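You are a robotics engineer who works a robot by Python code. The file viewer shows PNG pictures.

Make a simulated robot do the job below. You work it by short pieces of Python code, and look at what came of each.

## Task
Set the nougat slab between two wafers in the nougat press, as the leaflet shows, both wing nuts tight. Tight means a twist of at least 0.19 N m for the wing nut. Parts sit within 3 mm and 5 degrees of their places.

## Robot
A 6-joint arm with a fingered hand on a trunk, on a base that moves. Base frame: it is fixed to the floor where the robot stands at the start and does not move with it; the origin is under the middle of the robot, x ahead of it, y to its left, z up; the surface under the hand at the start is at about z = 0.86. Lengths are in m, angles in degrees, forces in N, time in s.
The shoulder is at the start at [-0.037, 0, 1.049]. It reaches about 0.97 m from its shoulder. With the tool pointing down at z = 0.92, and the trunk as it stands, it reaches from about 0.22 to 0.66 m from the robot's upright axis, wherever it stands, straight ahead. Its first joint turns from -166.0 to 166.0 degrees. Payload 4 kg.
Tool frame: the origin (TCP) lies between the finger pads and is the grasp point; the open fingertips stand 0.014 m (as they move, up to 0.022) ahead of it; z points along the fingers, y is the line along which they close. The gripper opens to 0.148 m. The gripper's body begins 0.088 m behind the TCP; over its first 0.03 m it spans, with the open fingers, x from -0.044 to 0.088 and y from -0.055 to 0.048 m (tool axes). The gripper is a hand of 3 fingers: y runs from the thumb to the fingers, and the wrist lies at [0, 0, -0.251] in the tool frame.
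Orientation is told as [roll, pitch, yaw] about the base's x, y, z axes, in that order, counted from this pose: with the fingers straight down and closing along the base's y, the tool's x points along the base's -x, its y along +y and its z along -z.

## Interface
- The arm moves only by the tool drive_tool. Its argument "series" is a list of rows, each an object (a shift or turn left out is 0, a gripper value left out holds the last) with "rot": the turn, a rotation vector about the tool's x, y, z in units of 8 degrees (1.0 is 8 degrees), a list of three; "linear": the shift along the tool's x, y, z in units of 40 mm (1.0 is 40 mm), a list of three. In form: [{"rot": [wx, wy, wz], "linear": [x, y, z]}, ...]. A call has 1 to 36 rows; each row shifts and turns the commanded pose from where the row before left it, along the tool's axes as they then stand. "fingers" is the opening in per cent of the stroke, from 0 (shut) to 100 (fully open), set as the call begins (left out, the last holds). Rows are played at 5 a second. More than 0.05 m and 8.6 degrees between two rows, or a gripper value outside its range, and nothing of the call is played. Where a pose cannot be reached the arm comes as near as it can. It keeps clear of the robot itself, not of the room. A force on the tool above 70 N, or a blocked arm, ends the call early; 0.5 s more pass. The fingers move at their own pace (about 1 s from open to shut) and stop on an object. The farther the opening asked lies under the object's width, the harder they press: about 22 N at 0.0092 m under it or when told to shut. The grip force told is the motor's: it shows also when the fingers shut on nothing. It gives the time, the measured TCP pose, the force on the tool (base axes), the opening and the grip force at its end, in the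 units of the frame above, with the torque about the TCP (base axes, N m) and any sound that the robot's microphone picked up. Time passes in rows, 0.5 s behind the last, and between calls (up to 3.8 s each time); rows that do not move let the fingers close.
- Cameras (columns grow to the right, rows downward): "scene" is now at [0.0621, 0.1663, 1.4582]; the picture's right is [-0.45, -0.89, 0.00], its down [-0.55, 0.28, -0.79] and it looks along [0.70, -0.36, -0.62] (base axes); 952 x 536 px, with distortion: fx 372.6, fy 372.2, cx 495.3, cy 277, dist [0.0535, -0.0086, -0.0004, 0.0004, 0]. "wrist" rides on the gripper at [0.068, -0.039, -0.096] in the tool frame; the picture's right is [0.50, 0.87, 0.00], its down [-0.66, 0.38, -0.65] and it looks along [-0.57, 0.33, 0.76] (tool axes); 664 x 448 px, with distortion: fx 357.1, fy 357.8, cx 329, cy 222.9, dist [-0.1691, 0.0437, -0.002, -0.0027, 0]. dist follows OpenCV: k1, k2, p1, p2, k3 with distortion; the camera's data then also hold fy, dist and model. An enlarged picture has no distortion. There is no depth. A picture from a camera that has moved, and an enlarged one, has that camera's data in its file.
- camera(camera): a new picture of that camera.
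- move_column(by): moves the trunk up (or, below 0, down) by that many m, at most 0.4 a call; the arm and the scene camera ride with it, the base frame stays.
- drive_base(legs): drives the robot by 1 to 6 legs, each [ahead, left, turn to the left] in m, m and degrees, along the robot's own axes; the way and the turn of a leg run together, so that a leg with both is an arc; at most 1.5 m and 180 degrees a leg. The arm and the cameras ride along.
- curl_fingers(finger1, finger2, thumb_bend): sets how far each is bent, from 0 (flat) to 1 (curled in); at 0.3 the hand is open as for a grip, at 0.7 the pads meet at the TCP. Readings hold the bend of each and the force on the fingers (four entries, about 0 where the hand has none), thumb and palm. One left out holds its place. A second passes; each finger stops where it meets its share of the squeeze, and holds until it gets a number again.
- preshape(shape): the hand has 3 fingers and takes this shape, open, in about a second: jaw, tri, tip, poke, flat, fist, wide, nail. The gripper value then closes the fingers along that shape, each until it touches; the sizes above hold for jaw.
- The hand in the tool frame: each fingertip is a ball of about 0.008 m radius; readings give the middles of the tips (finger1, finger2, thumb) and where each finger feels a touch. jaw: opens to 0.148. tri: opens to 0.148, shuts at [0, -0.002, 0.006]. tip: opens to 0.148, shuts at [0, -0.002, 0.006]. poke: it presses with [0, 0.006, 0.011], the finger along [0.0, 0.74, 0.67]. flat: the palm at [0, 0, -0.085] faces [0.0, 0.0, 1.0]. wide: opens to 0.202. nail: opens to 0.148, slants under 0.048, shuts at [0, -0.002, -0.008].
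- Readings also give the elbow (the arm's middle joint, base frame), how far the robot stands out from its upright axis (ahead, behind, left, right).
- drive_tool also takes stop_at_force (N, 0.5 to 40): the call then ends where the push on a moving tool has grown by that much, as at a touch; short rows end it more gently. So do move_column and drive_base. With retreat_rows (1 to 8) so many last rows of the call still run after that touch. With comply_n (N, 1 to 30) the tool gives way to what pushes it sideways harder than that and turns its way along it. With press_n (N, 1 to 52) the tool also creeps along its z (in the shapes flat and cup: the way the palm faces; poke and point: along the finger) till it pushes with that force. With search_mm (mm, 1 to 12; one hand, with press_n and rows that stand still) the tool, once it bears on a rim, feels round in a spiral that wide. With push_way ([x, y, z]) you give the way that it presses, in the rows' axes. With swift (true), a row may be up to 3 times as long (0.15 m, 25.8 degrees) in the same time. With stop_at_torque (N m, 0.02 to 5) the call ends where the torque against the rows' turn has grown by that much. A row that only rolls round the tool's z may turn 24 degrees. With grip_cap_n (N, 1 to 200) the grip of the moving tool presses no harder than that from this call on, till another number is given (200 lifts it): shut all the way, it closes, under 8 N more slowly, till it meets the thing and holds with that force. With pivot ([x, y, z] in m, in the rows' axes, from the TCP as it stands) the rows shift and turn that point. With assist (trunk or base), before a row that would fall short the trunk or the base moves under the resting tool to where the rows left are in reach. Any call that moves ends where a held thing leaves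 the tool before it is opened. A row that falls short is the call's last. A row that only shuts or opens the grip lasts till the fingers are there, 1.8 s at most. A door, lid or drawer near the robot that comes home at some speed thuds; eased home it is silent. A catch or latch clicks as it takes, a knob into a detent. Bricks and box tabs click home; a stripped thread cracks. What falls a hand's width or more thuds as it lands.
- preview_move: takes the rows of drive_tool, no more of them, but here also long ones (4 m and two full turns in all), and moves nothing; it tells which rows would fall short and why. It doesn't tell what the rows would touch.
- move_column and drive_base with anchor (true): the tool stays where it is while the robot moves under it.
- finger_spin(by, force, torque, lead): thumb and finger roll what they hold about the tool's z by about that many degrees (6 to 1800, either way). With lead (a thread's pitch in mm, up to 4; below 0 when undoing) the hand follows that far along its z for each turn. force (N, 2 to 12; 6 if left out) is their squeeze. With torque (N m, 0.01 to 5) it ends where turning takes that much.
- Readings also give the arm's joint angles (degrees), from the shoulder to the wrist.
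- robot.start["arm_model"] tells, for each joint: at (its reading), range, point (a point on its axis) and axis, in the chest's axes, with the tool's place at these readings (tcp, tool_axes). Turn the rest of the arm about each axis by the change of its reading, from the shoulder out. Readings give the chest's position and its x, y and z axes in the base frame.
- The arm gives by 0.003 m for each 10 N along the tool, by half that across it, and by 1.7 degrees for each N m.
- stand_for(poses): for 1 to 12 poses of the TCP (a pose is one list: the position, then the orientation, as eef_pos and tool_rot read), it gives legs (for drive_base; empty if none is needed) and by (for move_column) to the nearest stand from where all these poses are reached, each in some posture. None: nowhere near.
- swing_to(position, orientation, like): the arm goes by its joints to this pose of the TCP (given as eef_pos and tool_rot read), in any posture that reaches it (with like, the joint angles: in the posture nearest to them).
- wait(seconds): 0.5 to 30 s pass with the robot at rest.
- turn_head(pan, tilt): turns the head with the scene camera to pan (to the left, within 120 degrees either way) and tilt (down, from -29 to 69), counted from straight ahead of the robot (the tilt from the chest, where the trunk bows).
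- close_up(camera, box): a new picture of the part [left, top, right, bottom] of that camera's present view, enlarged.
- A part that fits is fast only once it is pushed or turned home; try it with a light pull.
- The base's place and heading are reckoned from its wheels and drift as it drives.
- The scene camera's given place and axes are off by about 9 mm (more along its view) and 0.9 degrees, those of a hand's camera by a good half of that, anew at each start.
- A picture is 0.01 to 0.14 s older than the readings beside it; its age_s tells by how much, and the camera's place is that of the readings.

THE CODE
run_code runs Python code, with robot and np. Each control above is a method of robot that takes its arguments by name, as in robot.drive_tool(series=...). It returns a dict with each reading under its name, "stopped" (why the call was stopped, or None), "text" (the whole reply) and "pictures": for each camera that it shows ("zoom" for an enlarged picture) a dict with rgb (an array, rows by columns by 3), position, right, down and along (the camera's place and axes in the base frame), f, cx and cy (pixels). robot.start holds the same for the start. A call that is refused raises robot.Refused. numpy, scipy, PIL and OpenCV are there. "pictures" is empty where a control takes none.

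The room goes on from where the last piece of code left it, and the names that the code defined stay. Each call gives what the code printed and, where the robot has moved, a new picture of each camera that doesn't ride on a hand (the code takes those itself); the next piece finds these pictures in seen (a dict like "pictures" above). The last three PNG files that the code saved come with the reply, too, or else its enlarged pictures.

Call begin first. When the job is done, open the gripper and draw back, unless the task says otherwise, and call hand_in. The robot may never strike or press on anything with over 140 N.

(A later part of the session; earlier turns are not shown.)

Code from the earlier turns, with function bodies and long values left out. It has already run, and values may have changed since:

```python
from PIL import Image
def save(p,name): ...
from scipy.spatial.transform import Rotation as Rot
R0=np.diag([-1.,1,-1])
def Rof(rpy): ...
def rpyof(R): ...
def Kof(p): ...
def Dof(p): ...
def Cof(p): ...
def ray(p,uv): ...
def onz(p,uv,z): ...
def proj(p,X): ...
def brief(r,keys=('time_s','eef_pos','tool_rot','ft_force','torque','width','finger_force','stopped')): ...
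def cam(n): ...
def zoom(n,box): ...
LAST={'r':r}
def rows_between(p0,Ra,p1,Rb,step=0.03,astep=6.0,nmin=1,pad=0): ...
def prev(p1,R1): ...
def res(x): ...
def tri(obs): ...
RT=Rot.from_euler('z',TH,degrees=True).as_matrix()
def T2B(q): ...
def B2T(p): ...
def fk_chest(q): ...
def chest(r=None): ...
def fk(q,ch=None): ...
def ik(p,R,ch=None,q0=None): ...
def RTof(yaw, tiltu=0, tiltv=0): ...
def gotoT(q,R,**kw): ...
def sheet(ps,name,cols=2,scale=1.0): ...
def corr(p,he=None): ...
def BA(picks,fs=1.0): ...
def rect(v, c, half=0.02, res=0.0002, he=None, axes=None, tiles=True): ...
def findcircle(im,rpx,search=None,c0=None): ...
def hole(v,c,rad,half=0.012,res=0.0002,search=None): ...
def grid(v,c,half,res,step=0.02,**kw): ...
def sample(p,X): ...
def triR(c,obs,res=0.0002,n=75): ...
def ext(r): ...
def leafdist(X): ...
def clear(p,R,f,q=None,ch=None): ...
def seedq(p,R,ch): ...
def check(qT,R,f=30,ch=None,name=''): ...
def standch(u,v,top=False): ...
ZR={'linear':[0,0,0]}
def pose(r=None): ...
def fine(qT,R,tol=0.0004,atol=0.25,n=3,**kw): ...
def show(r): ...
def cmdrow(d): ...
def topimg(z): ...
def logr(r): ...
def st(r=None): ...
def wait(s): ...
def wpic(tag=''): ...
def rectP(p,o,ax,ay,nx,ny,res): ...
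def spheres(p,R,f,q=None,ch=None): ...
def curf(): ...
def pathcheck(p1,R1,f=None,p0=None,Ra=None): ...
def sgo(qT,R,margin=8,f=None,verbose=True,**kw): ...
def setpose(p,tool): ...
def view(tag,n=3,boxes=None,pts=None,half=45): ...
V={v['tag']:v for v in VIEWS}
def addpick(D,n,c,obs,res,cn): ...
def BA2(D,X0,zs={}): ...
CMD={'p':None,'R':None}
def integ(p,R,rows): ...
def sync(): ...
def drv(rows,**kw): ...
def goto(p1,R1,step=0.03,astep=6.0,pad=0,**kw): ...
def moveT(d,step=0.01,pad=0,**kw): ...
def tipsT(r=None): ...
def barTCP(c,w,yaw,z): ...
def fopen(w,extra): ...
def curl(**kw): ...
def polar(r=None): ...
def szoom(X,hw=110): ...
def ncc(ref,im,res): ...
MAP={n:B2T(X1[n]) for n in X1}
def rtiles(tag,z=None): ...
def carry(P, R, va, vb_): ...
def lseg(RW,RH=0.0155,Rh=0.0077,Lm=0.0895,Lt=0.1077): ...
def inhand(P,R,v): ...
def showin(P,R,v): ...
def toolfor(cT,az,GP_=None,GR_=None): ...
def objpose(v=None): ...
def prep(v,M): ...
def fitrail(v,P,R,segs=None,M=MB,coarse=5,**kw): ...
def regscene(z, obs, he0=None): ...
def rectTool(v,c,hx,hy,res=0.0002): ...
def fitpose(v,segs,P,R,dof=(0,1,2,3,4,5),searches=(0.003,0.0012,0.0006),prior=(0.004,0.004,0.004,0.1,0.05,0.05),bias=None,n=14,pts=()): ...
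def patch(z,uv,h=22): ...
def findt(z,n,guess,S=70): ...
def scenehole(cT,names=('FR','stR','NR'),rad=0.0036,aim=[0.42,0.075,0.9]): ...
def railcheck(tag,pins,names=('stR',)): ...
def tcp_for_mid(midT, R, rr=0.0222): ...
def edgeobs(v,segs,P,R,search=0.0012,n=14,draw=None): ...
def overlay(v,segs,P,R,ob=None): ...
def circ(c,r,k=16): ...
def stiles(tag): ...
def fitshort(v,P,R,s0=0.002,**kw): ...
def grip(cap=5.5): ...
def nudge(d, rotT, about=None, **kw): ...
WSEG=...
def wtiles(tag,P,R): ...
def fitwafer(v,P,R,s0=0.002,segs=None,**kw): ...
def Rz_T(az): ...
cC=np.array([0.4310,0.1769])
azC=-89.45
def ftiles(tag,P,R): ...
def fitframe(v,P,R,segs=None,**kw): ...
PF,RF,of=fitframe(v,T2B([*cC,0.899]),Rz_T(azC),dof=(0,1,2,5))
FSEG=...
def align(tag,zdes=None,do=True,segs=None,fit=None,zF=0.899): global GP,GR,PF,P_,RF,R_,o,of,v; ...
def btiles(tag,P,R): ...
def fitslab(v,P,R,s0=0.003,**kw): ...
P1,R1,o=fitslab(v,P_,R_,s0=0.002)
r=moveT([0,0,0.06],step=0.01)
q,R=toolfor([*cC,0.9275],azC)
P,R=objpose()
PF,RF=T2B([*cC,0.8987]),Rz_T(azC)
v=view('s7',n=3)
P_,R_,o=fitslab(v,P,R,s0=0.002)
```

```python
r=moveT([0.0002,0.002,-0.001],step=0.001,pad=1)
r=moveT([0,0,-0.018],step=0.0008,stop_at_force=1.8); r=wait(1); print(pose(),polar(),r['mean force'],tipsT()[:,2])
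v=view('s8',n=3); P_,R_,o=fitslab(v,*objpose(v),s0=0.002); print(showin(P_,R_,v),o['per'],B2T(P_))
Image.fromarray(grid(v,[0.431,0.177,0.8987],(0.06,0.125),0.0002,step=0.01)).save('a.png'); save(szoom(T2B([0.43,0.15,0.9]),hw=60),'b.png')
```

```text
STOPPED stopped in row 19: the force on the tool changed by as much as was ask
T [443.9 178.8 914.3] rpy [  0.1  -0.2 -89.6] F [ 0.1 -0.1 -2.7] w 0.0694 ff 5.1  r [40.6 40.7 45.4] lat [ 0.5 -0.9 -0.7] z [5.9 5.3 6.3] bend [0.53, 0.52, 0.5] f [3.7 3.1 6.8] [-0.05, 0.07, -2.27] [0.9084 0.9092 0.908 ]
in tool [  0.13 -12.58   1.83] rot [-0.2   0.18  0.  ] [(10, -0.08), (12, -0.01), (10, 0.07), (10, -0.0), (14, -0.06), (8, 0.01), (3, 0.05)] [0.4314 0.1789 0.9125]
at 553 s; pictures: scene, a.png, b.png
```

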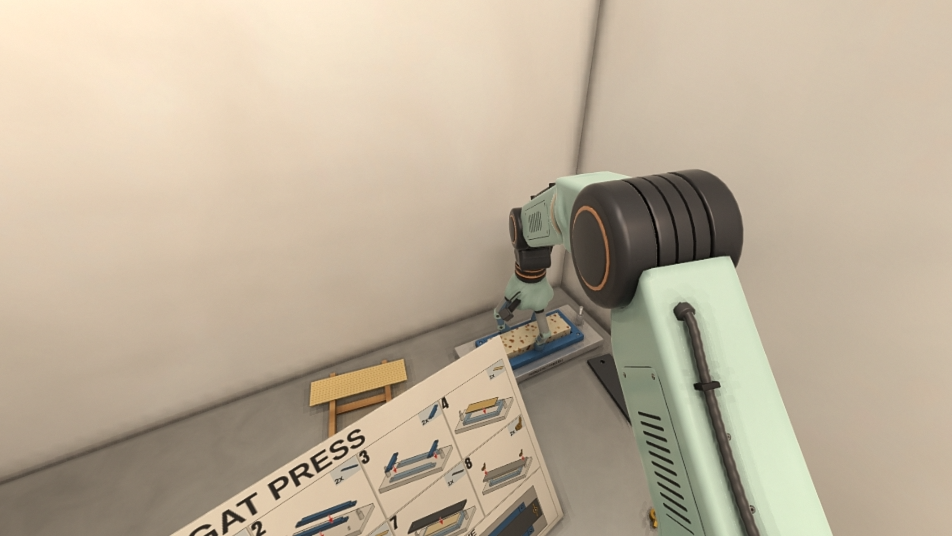

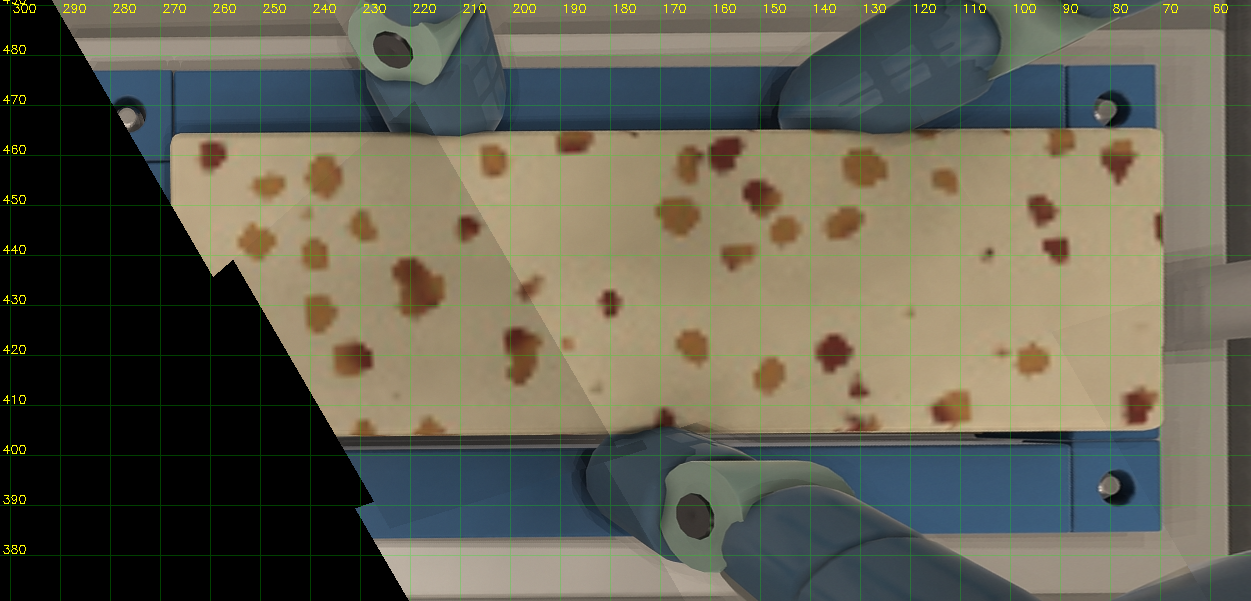

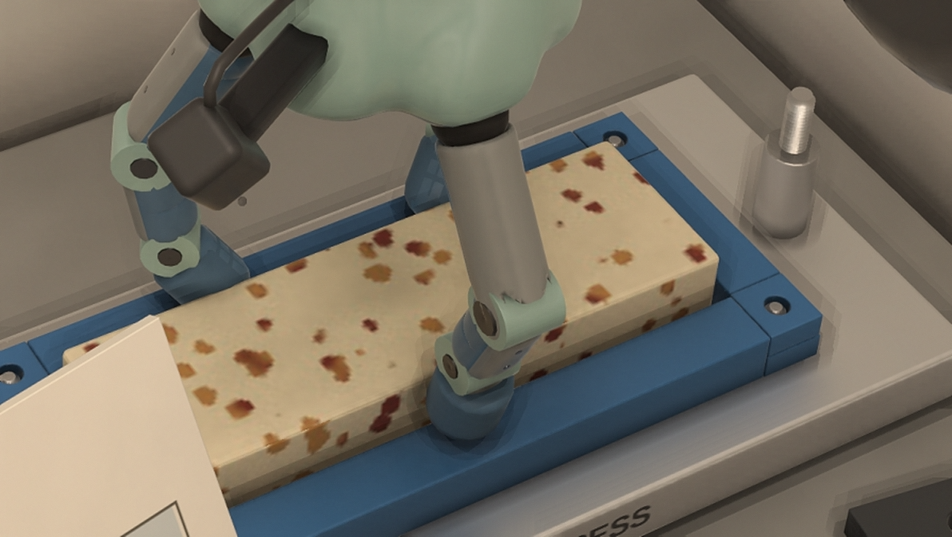

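```python
r=moveT([0,-0.001,0.0],step=0.001,pad=2); print(pose())
for c in (3,2,1.4,1.0):
    r=drv([ZR]*5,grip_cap_n=c); r=wait(1); print(c,polar(),r['mean force'])
    if r['mean force'][2]>-0.8: break
r=drv([ZR]*5,fingers=60,grip_cap_n=20); print(pose(),polar()); HELD=[]
r=moveT([0,0,0.05],step=0.008,pad=1,stop_at_force=3)
sgo([0.43,0.22,0.99],RTof(-120),f=70); view('t0',n=2)
sgo([0.43,0.13,0.99],RTof(-60)); view('t1',n=2)
sheet([grid(V[t],[0.431,0.177,0.9093],(0.05,0.115),0.0002,step=0.01) for t in ('t0','t1')],'a.png',cols=1)
```

```text
T [444.8 177.5 914. ] rpy [  0.1  -0.2 -89.5] F [-0.  -0.2 -2.4] w 0.0694 ff 5.3 
3 r [40.6 40.7 45.4] lat [ 0.5 -0.9 -0.7] z [5.9 5.3 6.3] bend [0.52, 0.52, 0.5] f [2.3 2.3 4.7] [0.04, 0.15, -2.03]
2 r [40.6 40.7 45.4] lat [ 0.5 -0.9 -0.7] z [5.9 5.3 6.3] bend [0.52, 0.52, 0.5] f [1.9 1.8 3.7] [0.17, -0.19, -2.5]
1.4 r [42.2 42.4 45.4] lat [ 0.6 -1.2 -0.7] z [6.2 6.1 6.3] bend [0.52, 0.52, 0.5] f [1.3 1.4 2.7] [0.02, 0.22, -2.51]
1.0 r [42.2 42.4 45.4] lat [ 0.6 -1.2 -0.7] z [6.2 6.1 6.3] bend [0.52, 0.52, 0.5] f [1.3 1.4 2.6] [-0.09, -0.27, -2.29]
T [445.  177.5 914.6] rpy [  0.1  -0.2 -89.6] F [-0.2  0.2 -0.1] w 0.0891 ff 0.0  r [52.7 52.1 51.8] lat [-0.6  0.1  0.4] z [6.6 5.5 6.4] bend [0.46, 0.46, 0.46] f [0.  0.1 0.1]
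T [429.9 220.6 989.4] rpy [  -0.    -0.3 -119.7] F [ 0.7 -0.  -0.3] w 0.1029 ff 0.0  ('back', (91, 'f1'))
T [429.2 129.4 990.2] rpy [  0.    0.3 -60. ] F [ 0.6  0.1 -0.6] w 0.1027 ff 0.1  ('back', (91, 'f2'))
at 571 s; pictures: scene, a.png
```

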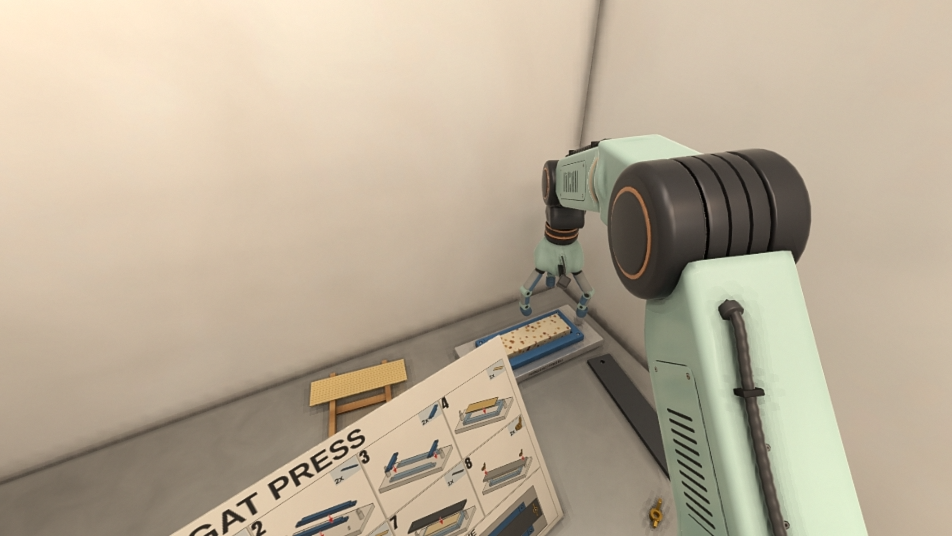

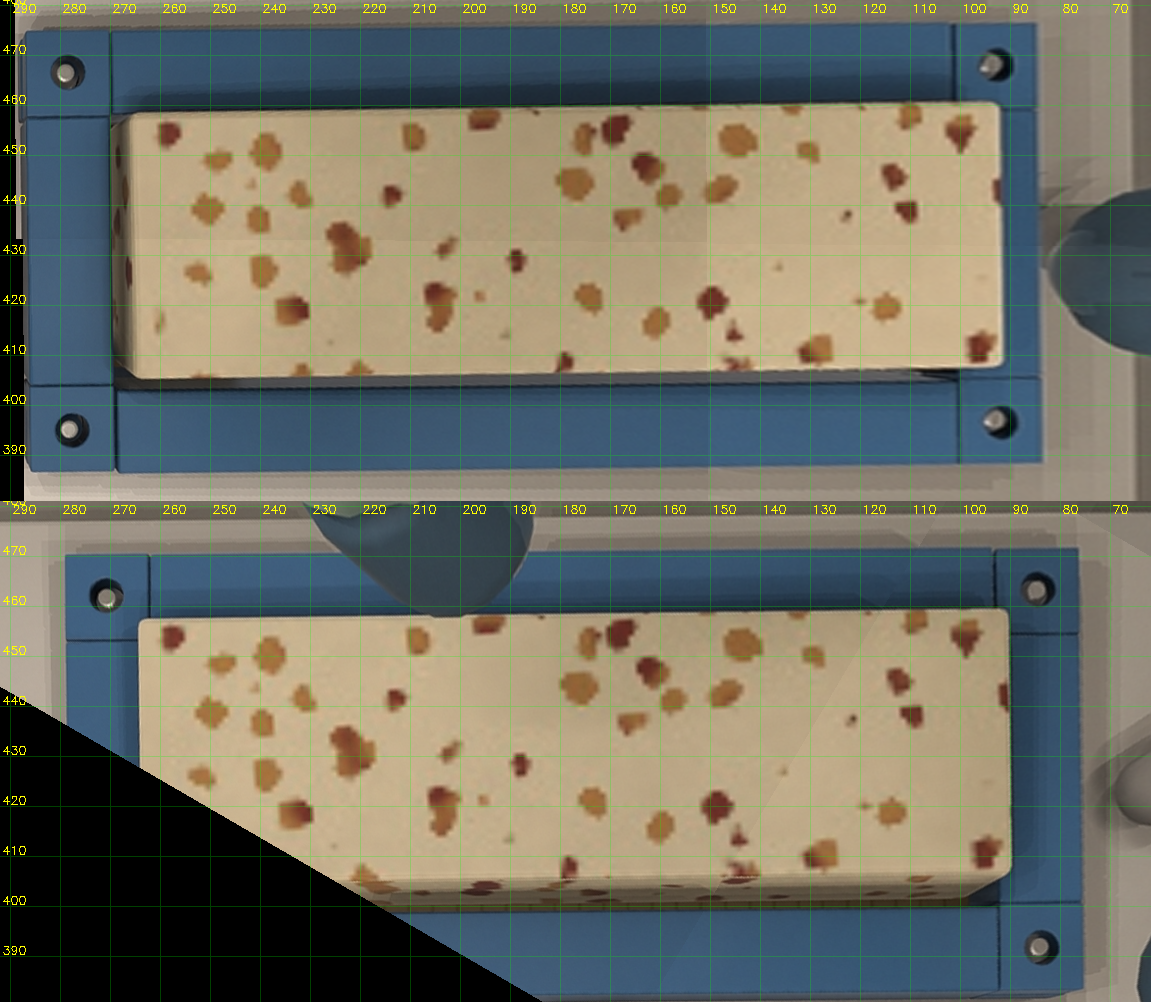

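```python
cw=np.array([0.50635,0.52295,0.8765]); azw=-98.64; Pw,Rw=T2B(cw),Rz_T(azw)
GPW=np.array([-0.030,-0.0117,0.0048]); q,R=toolfor(cw,azw,GPW,R0); print(q); check(q,R,60); check(q+[0,0,0.09],R,60)
sgo([0.45,0.3,0.99],RTof(-90),f=60)
sgo(q+[-0.01,0,0.09],R); sgo(q+[0,0,0.035],R,step=0.01,stop_at_force=3); sgo(q+[0,0,0.014],R,step=0.003,stop_at_force=2); print(ext(LAST['r']))
v=wtiles('u0',Pw,Rw)
P_,R_,o=fitwafer(v,Pw,Rw); print('6dof',showin(P_,R_,v),o['per'],o['x'])
save(v,'b.png')
```

```text
[0.5224 0.5509 0.8813]
 [0.522 0.551 0.881] q [-20  52  50  -3  69  29] err 0.0 {'back': (17, 'f1'), 'right': (282, 'upper'), 'leaf': (22, 'elbow')}
 [0.522 0.551 0.971] q [-20  49  42  -3  80  29] err 0.0 {'back': (17, 'f1'), 'right': (282, 'upper'), 'leaf': (48, 'elbow')}
T [449.2 302.5 988.8] rpy [ -0.   -0.2 -89.8] F [ 0.4 -0.3  0.1] w 0.0884 ff 0.0  ('leaf', (89, 'cam'))
T [510.2 550.1 971.1] rpy [ -0.1   0.  -98.3] F [0.  1.4 0.1] w 0.0884 ff 0.1  ('back', (27, 'f1'))
T [522.  549.5 915.6] rpy [ -0.1   0.1 -98.4] F [-0.2 -0.1  0.2] w 0.0884 ff 0.1  ('back', (17, 'f1'))
T [522.7 550.7 894.8] rpy [ -0.1   0.  -98.9] F [ 0.3 -0.1  0.8] w 0.0884 ff 0.0  ('back', (17, 'f1'))
ahead 0.057 right 0.481 (tcp 0.612 0.221)
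6dof in tool [-28.92 -11.45  18.15] rot [ 0.12 -0.05  0.23] [(12, 0.01), (12, 0.0), (12, -0.01), (6, 0.01), (14, 0.0), (6, -0.0)] [-0.0002 -0.      0.0002  0.0007 -0.0003  0.0002]
at 580 s; pictures: scene, b.png
```

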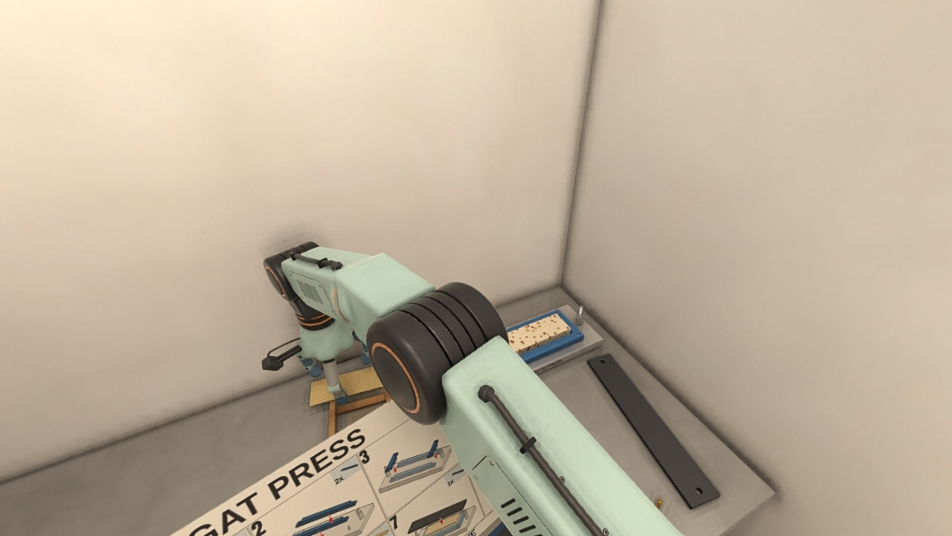

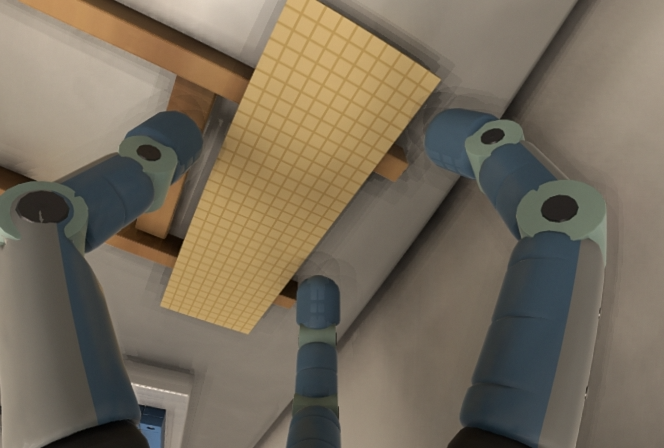

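```python
p,R=st(); r=goto(CMD['p']+R@np.array([0.0008,0.0,0.0133]),CMD['R'],step=0.001,stop_at_force=2,pad=2); print(pose(),polar())
v=wtiles('u1',P_,R_); P1,R1,o=fitwafer(v,P_,R_); print(showin(P1,R1,v),o['per'])
dz=inhand(P1,R1,v)[0][2]-0.0048
if abs(dz)>0.0006: r=moveT([0,0,-dz],step=0.001,pad=2); print(pose(),polar())
for f in (56.5,54,51.5):
    r=drv([ZR]*6,fingers=f,grip_cap_n=3); print(f,polar())
    if max(r['finger forces'])>1.0: break
r=drv([ZR]*8,fingers=46,grip_cap_n=2); r=wait(1); print(pose(),polar())
v=wtiles('u2',P1,R1); P_,R_,o=fitwafer(v,P1,R1); print(showin(P_,R_,v),o['per']); GP,GR=inhand(P_,R_,v)
r=moveT([0,0,0.008],step=0.0015,pad=2,stop_at_force=2.5); print(pose(),polar())
v=wtiles('u3',*objpose()); P_,R_,o=fitwafer(v,*objpose(v)); print(showin(P_,R_,v),o['per'])
save(v,'b.png')
```

```text
T [522.2 551.5 882.3] rpy [ -0.1   0.1 -98.9] F [-1.4  1.  -0.3] w 0.0884 ff 0.0  r [51.7 51.5 52.1] lat [-0.2  0.8  0.1] z [6.6 6.  6.1] bend [0.46, 0.46, 0.46] f [0.  0.1 0. ]
in tool [-29.84 -10.67   5.62] rot [ 0.12 -0.06  0.22] [(12, 0.01), (12, -0.0), (12, -0.0), (6, 0.0), (14, 0.0), (6, -0.0)]
T [521.7 551.4 880.6] rpy [ -0.2   0.  -98.9] F [0.4 0.2 1.1] w 0.0884 ff 0.1  r [51.7 51.5 52.1] lat [-0.2  0.8  0.1] z [6.6 6.  6.1] bend [0.46, 0.46, 0.46] f [0.  0.1 0.1]
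56.5 r [49.5 49.3 48.8] lat [ 0.3 -0.5  0. ] z [6.3 6.1 6.5] bend [0.48, 0.47, 0.48] f [0.  0.  0.1]
54 r [46.7 47.4 48. ] lat [ 0.5 -0.6 -0.3] z [6.3 6.2 6.1] bend [0.49, 0.49, 0.48] f [0. 0. 0.]
51.5 r [46.5 46.5 45.8] lat [ 0.1 -0.3  0.1] z [6.7 6.  5.6] bend [0.49, 0.49, 0.49] f [0.2 0.1 0.2]
T [521.6 551.4 880.6] rpy [ -0.2   0.  -98.9] F [-0.2 -0.6  0.6] w 0.0725 ff 1.9  r [42.6 42.7 45. ] lat [ 0.4 -0.8  0.7] z [6.2 5.3 5.3] bend [0.51, 0.51, 0.5] f [0.9 1.2 2.2]
in tool [-29.29 -11.64   4.45] rot [-0.51 -0.06 -0.29] [(12, 0.01), (12, 0.0), (12, -0.01), (6, 0.01), (14, 0.0), (6, -0.0)]
T [522.6 552.5 888.4] rpy [ -0.1   0.1 -98.8] F [ 0.2 -0.1  0.3] w 0.0727 ff 1.8  r [43.9 42.7 45.7] lat [-0.5 -0.8 -0.1] z [5.8 5.3 6.4] bend [0.51, 0.51, 0.5] f [1.2 1.2 2.6]
in tool [-29.24 -11.66   4.76] rot [-0.31  0.7   0.21] [(12, 0.0), (12, -0.0), (12, -0.0), (6, 0.0), (14, 0.0), (6, -0.0)]
at 593 s; pictures: scene, b.png
```

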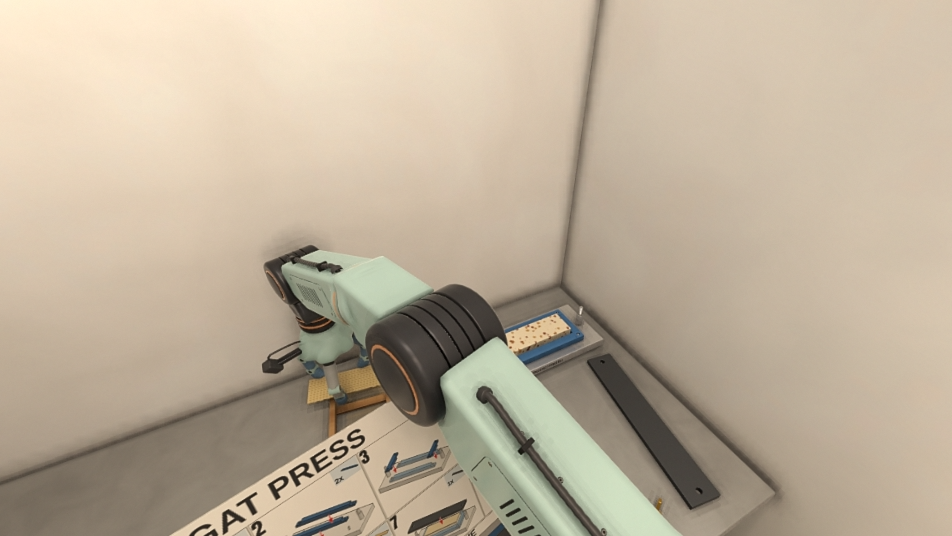

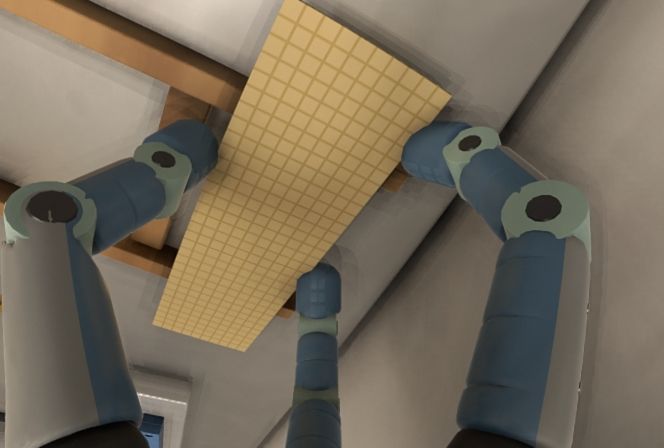

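```python
GP,GR=inhand(P_,R_,v)
HELD=[([x,y,0.006],0.006) for x in np.linspace(-0.118,0.058,7) for y in (-0.035,0.012)]
r=moveT([-0.005,0,0.08],step=0.008); print(pose(),polar())
q,R=toolfor([*cC,0.963],azC); sgo(q,R,step=0.012,astep=1); print(polar())
q,R=toolfor([cC[0]+0.0007,cC[1]+0.0005,0.9155],azC); sgo(q,R,step=0.005,stop_at_force=2.5); print(polar())
FSEG2=[FSEG[i] for i in (0,1,2,3,5,6)]
d,e=align('u4',do=False,segs=FSEG2)
sheet(overlay(v,FSEG2+WSEG*0,PF,RF,of['ob']),'a.png',cols=3,scale=0.7)
```

```text
T [516.6 552.9 970.9] rpy [ -0.1   0.1 -98.8] F [0.1 0.4 0. ] w 0.0727 ff 2.4  r [43.9 42.7 45.7] lat [-0.5 -0.8 -0.1] z [5.8 5.3 6.4] bend [0.51, 0.51, 0.5] f [1.3 1.2 2.5]
T [443.  205.2 968.9] rpy [ -0.2  -0.8 -89.3] F [ 0.2 -0.1  0.4] w 0.0728 ff 1.7  ('back', (29, 'f1'))
r [43.2 42.7 45.7] lat [ 0.6 -0.8 -0.1] z [5.6 5.3 6.4] bend [0.51, 0.51, 0.5] f [1.1 1.1 2.2]
T [443.4 207.2 919.4] rpy [  0.2  -0.7 -89.3] F [ 0.3 -0.2  0.1] w 0.0728 ff 2.2  ('back', (99, 'wrist'))
r [43.2 42.7 45.7] lat [ 0.6 -0.8 -0.1] z [5.6 5.3 6.4] bend [0.51, 0.51, 0.5] f [1.1 1.1 2.2]
in tool [-29.19 -11.7    4.32] rot [-0.1   0.14 -0.05] | frame [0.431  0.178  0.8986] [(14, -0.05), (10, -0.0), (10, -0.02), (8, -0.01), (14, 0.1), (7, 0.02)]
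object in frame [ 0.24  0.99 16.82] [ 0.08 -0.55  0.12]
at 605 s; pictures: scene, a.png
```

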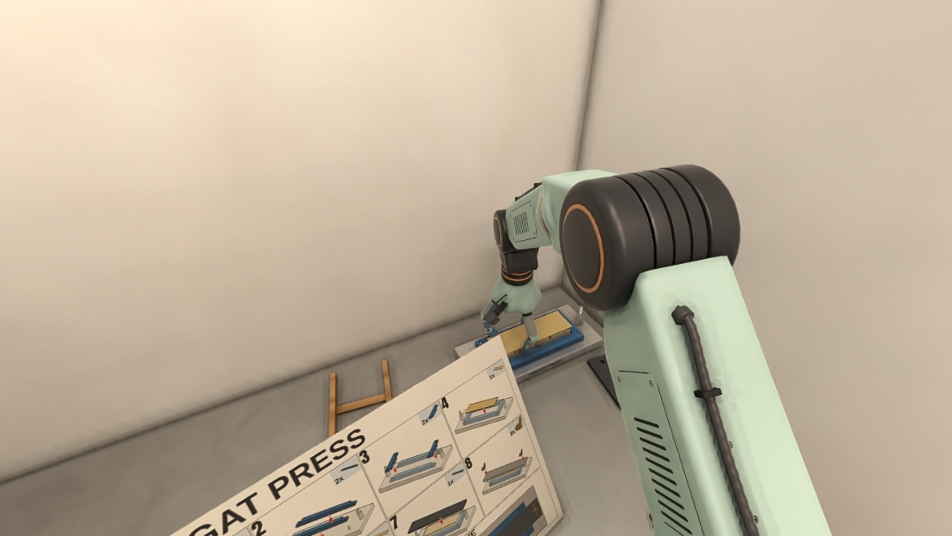

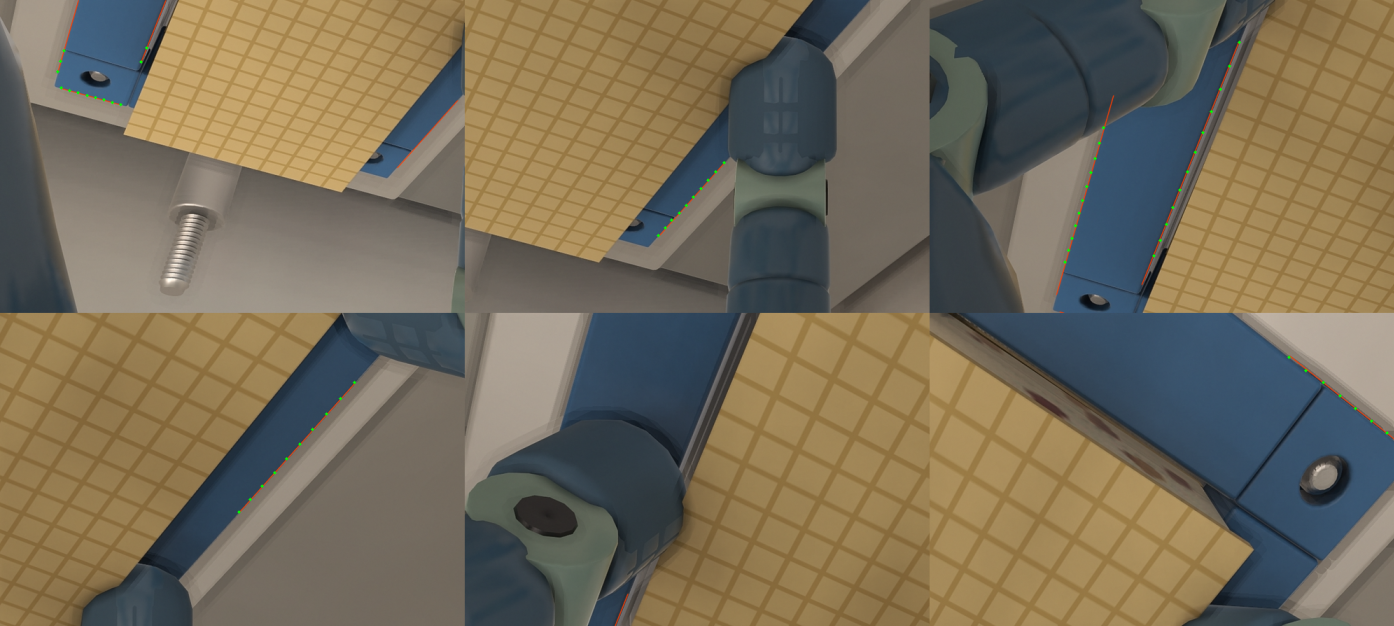

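```python
rv=np.degrees(RT.T@Rot.from_matrix(RF@R_.T).as_rotvec())
nudge([-0.0001,0.0002,-0.001],rv,about=P_,pad=1)
r=moveT([0,0,-0.0038],step=0.0005,stop_at_force=1.5,pad=2); r=wait(1); print(pose(),polar(),r['mean force'])
d,e=align('u5',do=False,segs=FSEG2)
save(szoom(T2B([0.43,0.15,0.9]),hw=60),'b.png')
```

```text
STOPPED stopped in row 9: the force on the tool changed by as much as was aske
T [443.2 206.  915.9] rpy [  0.4  -0.3 -89.8] F [0.6 0.8 0.9] w 0.0727 ff 1.6  r [43.2 42.7 44.9] lat [ 0.6 -0.8  0.1] z [5.6 5.3 5.9] bend [0.51, 0.51, 0.5] f [1.3 1.4 2. ] [0.28, 0.28, 0.69]
in tool [-29.09 -11.34   4.05] rot [-0.38  0.31  0.2 ] | frame [0.4309 0.1774 0.8988] [(15, -0.06), (10, 0.0), (10, -0.02), (8, -0.01), (14, 0.11), (6, 0.02)]
object in frame [ 0.55  1.03 13.16] [ 0.01  0.01 -0.15]
at 609 s; pictures: scene, b.png
```

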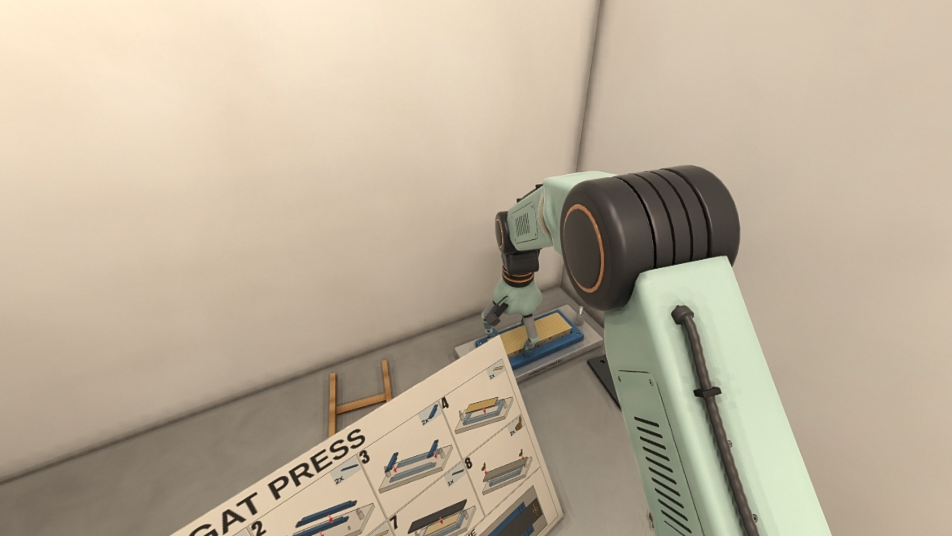

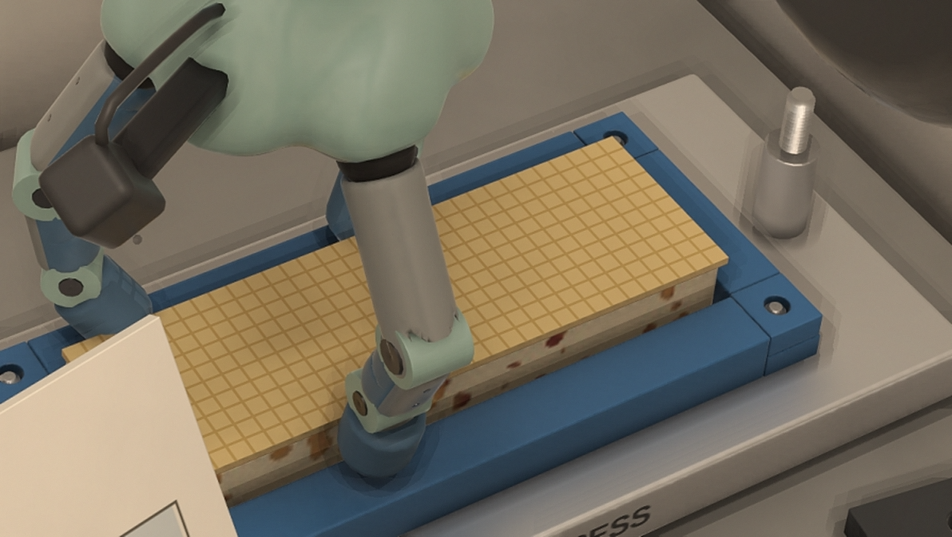

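```python
r=drv([ZR]*4,fingers=54); print(polar()); r=drv([ZR]*3,fingers=61,grip_cap_n=20); print(pose(),polar()); HELD=[]
r=moveT([0,0,0.012],step=0.004,pad=1,stop_at_force=3)
v=ftiles('u6',P_,R_); P_,R_,o=fitwafer(v,P_,R_); PF,RF,of=fitframe(v,T2B([*cC,0.899]),Rz_T(azC),dof=(0,1,2,5),segs=FSEG2)
print('wafer in frame',np.round(RF.T@(P_-PF)*1000,2),np.round(Rot.from_matrix(RF.T@R_).as_euler('xyz',degrees=True),2))
r=moveT([0,0,0.06],step=0.015)
sgo([0.30,0.13,0.98],RTof(-40),f=80); view('v0',n=2)
sgo([0.2,0.14,0.97],RTof(-100),f=80); view('v1',n=2)
sgo([0.18,0.13,0.97],RTof(-170),f=80); view('v2',n=2)
for t in ('v0','v1','v2'):
    for n in ('lidF','lidN'):
        X,rr,sc_,im=hole(V[t],MAP[n],0.0049,search=0.004); print(t,n,np.round((X-MAP[n])*1000,1),round(rr*1000,1),round(sc_,1))
sheet([grid(V[t],[0.19,0.11,0.8698],(0.17,0.1),0.0004,step=0.02) for t in ('v0','v1','v2')],'a.png',cols=3)
```

```text
r [46.7 46.9 47.7] lat [ 1.  -0.8  0. ] z [5.  6.3 6.3] bend [0.49, 0.49, 0.49] f [0.1 0.1 0. ]
T [443.3 206.4 915.9] rpy [  0.4  -0.2 -89.8] F [-1.1 -0.3  0.3] w 0.0891 ff 0.2  r [53.4 51.3 53.1] lat [-0.7 -0.4  0.3] z [6.2 6.5 6. ] bend [0.46, 0.46, 0.46] f [0.  0.  0.1]
wafer in frame [ 0.56  0.51 12.98] [-0.03  0.06  0.06]
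T [299.4 131.2 980.3] rpy [ -0.1  -0.1 -40.1] F [ 0.2 -0.6  0. ] w 0.1154 ff 0.1  ('right', (83, 'th'))
T [199.4 139.4 969.2] rpy [   0.2    0.1 -100.2] F [-0.7 -0.7  0. ] w 0.1154 ff 0.0  ('right', (80, 'f2'))
T [180.2 130.  970. ] rpy [  -0.1   -0.  -170.2] F [ 0.5 -0.8 -0.1] w 0.1154 ff 0.1  ('right', (72, 'f2'))
v0 lidF [-0.6  0.   0. ] 4.8 3.3
v0 lidN [4. 4. 0.] 4.9 0.0
v1 lidF [-0.2  1.2  0. ] 4.8 3.7
v1 lidN [-0.  1.  0.] 4.7 3.3
v2 lidF [-2.1 -3.   0. ] 1.2 2.5
v2 lidN [0.2 0.3 0. ] 4.8 4.9
at 621 s; pictures: scene, a.png
```

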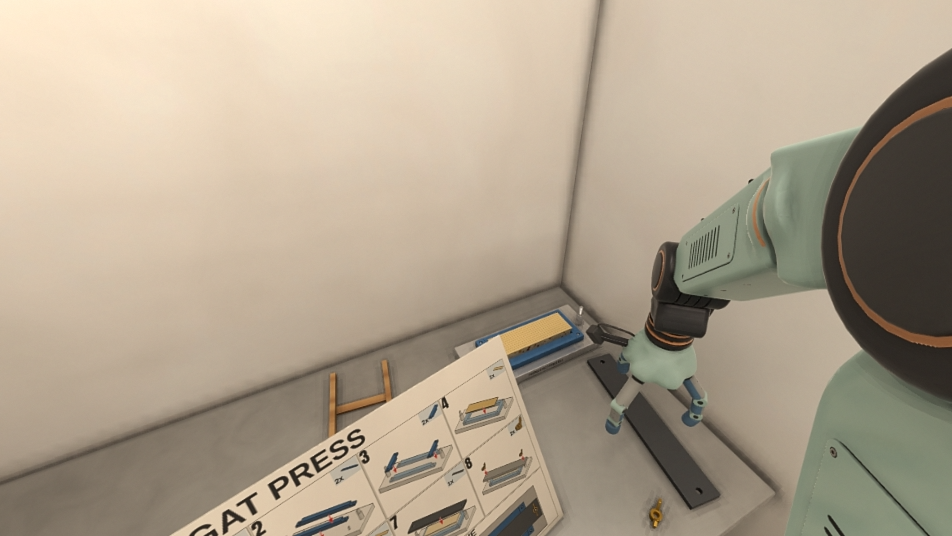

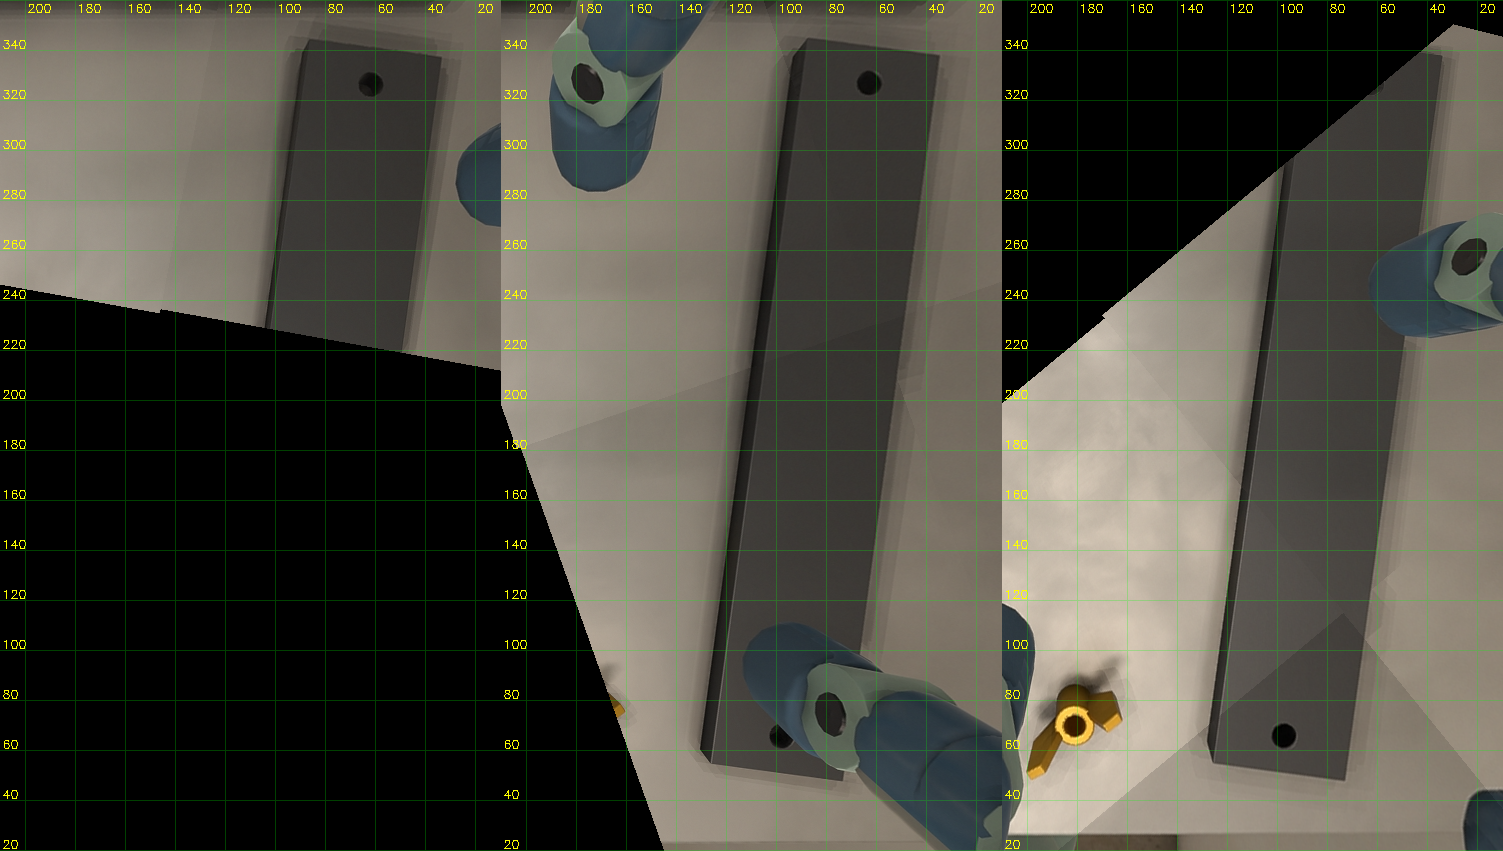

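```python
cl=np.array([0.1962,0.0797,0.8698]); azl=-7.65; Pl,Rl=T2B(cl),Rz_T(azl)
DL,DW,DH,DHL=0.1466,0.02675,0.0098,0.132
DSEG=[([0.06,DW,0],[0.142,DW,0],14),([-0.025,DW,0],[0.015,DW,0],10),([0.07,-DW,0],[0.142,-DW,0],14),([-0.05,-DW,0],[-0.017,-DW,0],10),([DL,-DW+.003,0],[DL,DW-.003,0],12),([-0.088,DW,0],[-0.064,DW,0],8)]+circ([DHL,0,0],0.00485)
def dtiles(tag,P,R): return view(tag,pts=[B2T(P+R@np.array(x)) for x in ([0.125,0,0],[0.075,0,0],[0.0,0.025,0],[-0.033,-0.022,0],[-0.075,0.024,0])],half=55)
def fitlid(v,P,R,s0=0.002,**kw):
    prep(v,np.eye(3)); P,R,o=fitpose(v,DSEG[:6],P,R,dof=(0,1,5),searches=(s0,0.001)); return fitpose(v,DSEG,P,R,searches=(0.0007,0.0004),**kw)
GPD=np.array([0,-0.0116,0.0052]); q,R=toolfor(cl,azl,GPD,R0); print(q); check(q,R,60)
sgo([0.2,0.14,0.97],RTof(-80),f=60); sgo([0.2,0.12,0.96],RTof(azl)); sgo(q+[0,0,0.05],R); sgo(q+[0,0,0.015],R,step=0.005,stop_at_force=2.5)
v=dtiles('w0',Pl,Rl); P_,R_,o=fitlid(v,Pl,Rl,dof=(0,1,5)); print(showin(P_,R_,v),o['per'][:6],B2T(P_),o['x'])
P_,R_,o=fitlid(v,Pl,Rl); print(showin(P_,R_,v),o['per'][:6],B2T(P_),o['x'])
sheet(overlay(v,DSEG,P_,R_,o['ob']),'b.png',cols=3,scale=0.7)
```

```text
[0.1977 0.0912 0.875 ]
 [0.198 0.091 0.875] q [  37   17  124   11   32 -129] err 0.0 {'back': (321, 'f2'), 'right': (32, 'th'), 'leaf': (162, 'f1')}
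T [199.9 140.3 970.6] rpy [ -0.1  -0.2 -79.7] F [-0.5 -0.8 -0.3] w 0.0888 ff 0.0  ('right', (75, 'f2'))
T [199.9 120.1 959.1] rpy [ 0.2 -0.  -7.5] F [-0.1  0.1 -0.1] w 0.0888 ff 0.1  ('right', (60, 'th'))
T [197.1  90.4 925.3] rpy [ 0.3  0.1 -7.5] F [-0.6  0.8 -0.4] w 0.0888 ff 0.0  ('right', (31, 'th'))
T [197.2  91.1 889.6] rpy [ 0.2 -0.  -7.6] F [-0.4  0.4  0. ] w 0.0888 ff 0.1  ('right', (31, 'th'))
in tool [ -0.78 -11.79  19.73] rot [-0.16  0.03 -0.16] [(14, 0.03), (10, 0.03), (14, -0.04), (10, -0.1), (12, -0.03), (8, 0.03)] [0.1965 0.0794 0.8698] [-0.0001 -0.      0.      0.      0.      0.0002]
in tool [ -0.32 -11.88  19.41] rot [-0.23  0.06 -0.13] [(14, -0.02), (10, -0.0), (14, 0.01), (10, -0.0), (12, -0.04), (8, 0.01)] [0.196  0.0793 0.8701] [-0.0005 -0.0001  0.0003 -0.0013  0.0005  0.0006]
at 631 s; pictures: scene, b.png
```

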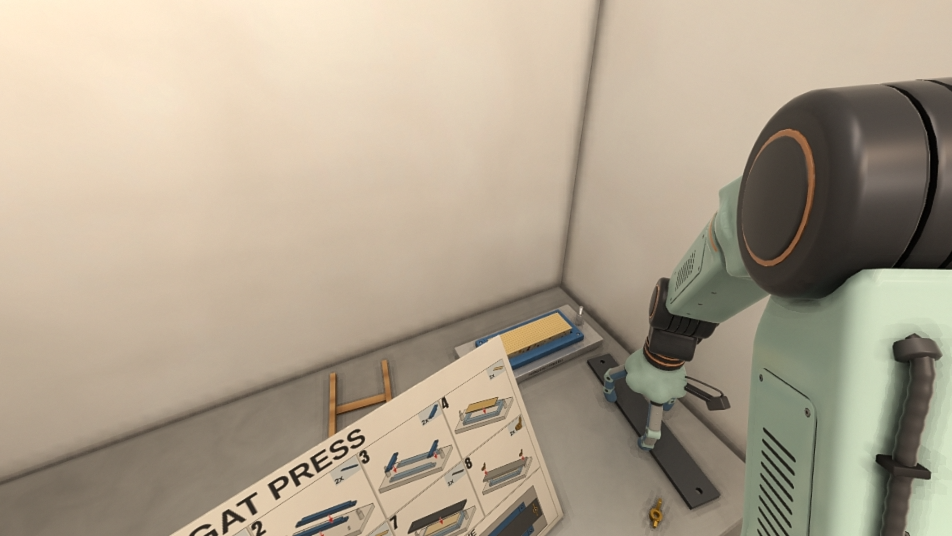

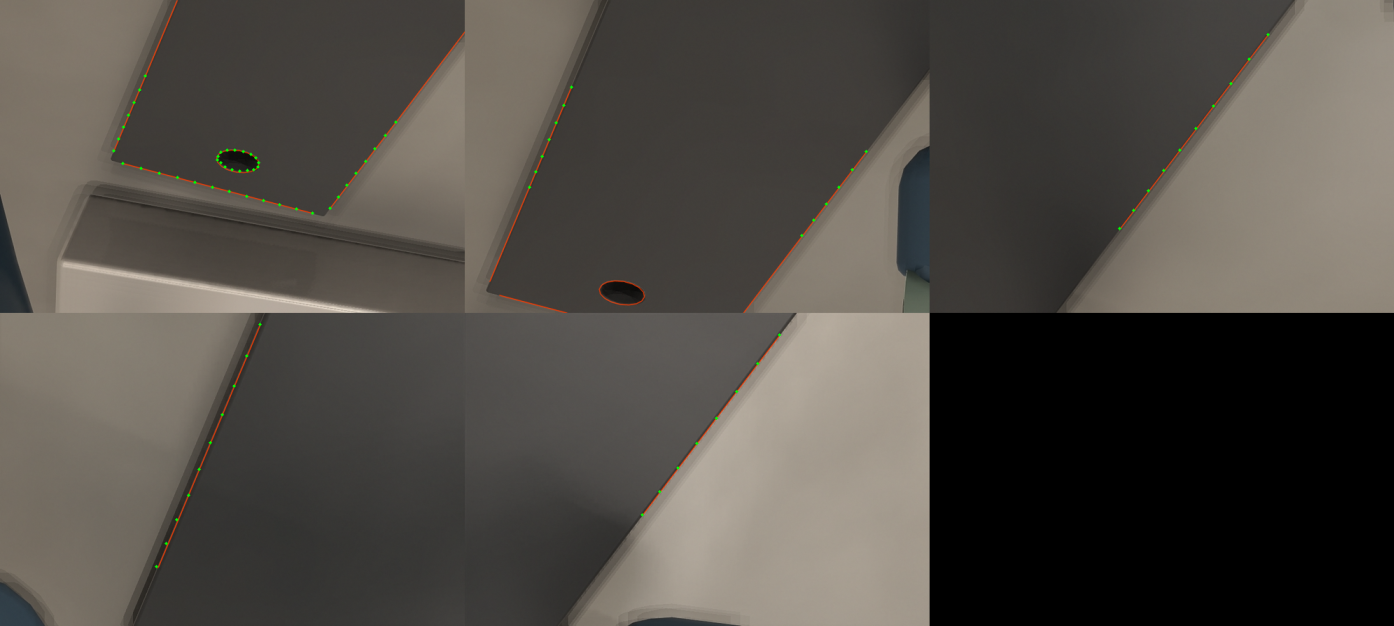

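```python
r=drv([ZR]*3,fingers=57)
r=moveT([0.0003,0,-0.011],step=0.002,stop_at_force=2)
r=moveT([0,0,-0.006],step=0.0005,stop_at_force=2); r=wait(1); print(pose(),polar(),r['mean force'],tipsT()[:,2])
v=dtiles('w1',P_,R_); P1,R1,o=fitlid(v,P_,R_); print(showin(P1,R1,v),o['per'][:6])
for f in (54,51.5,49):
    r=drv([ZR]*4,fingers=f,grip_cap_n=9); print(f,pose(),polar())
    if max(r['finger forces'])>3.5: break
v=dtiles('w2',P1,R1); P_,R_,o=fitlid(v,P1,R1); print(showin(P_,R_,v),o['per'][:6])
save(v,'b.png')
```

```text
STOPPED stopped in row 10: the force on the tool changed by as much as was ask
T [198.   91.2 874.6] rpy [ 0.2  0.  -7.5] F [-0.2 -0.8  0.8] w 0.0843 ff 0.0  r [49.9 50.2 50.2] lat [ 0.5 -0.7 -0.8] z [5.8 5.6 6.3] bend [0.47, 0.47, 0.47] f [0.1 0.2 0.1] [0.03, -0.13, 0.17] [0.8689 0.8691 0.8681]
in tool [  0.54 -11.68   4.86] rot [-0.25  0.18 -0.08] [(14, -0.02), (10, -0.01), (14, 0.03), (9, -0.02), (12, -0.05), (8, 0.02)]
54 T [198.4  91.  875.7] rpy [ 0.2  0.1 -7.5] F [ 0.1 -0.4  2.2] w 0.0809 ff 0.1  r [48.2 48.6 48.3] lat [-0.3  1.  -0.2] z [5.7 6.  7. ] bend [0.48, 0.48, 0.48] f [1.4 0.  0. ]
51.5 T [197.9  90.8 875.6] rpy [-0.2  0.1 -7.5] F [-0.1  0.6  0.6] w 0.0778 ff 5.2  r [46.5 48.6 46.7] lat [-0.8  1.   0. ] z [7.1 6.  5.6] bend [0.49, 0.48, 0.49] f [0.2 1.5 0.3]
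49 T [198.3  91.2 875.4] rpy [-0.3  0.1 -7.6] F [-0.2 -0.1  0.9] w 0.0713 ff 0.7  r [41.4 42.8 45.1] lat [ 1.9 -0.8 -0.2] z [6.3 4.8 6.6] bend [0.52, 0.51, 0.5] f [1.7 1.2 2.7]
in tool [  0.6  -11.44   5.61] rot [ 0.23 -0.04 -0.09] [(14, -0.01), (10, -0.01), (14, 0.01), (9, -0.1), (12, -0.04), (8, 0.02)]
at 641 s; pictures: scene, b.png
```

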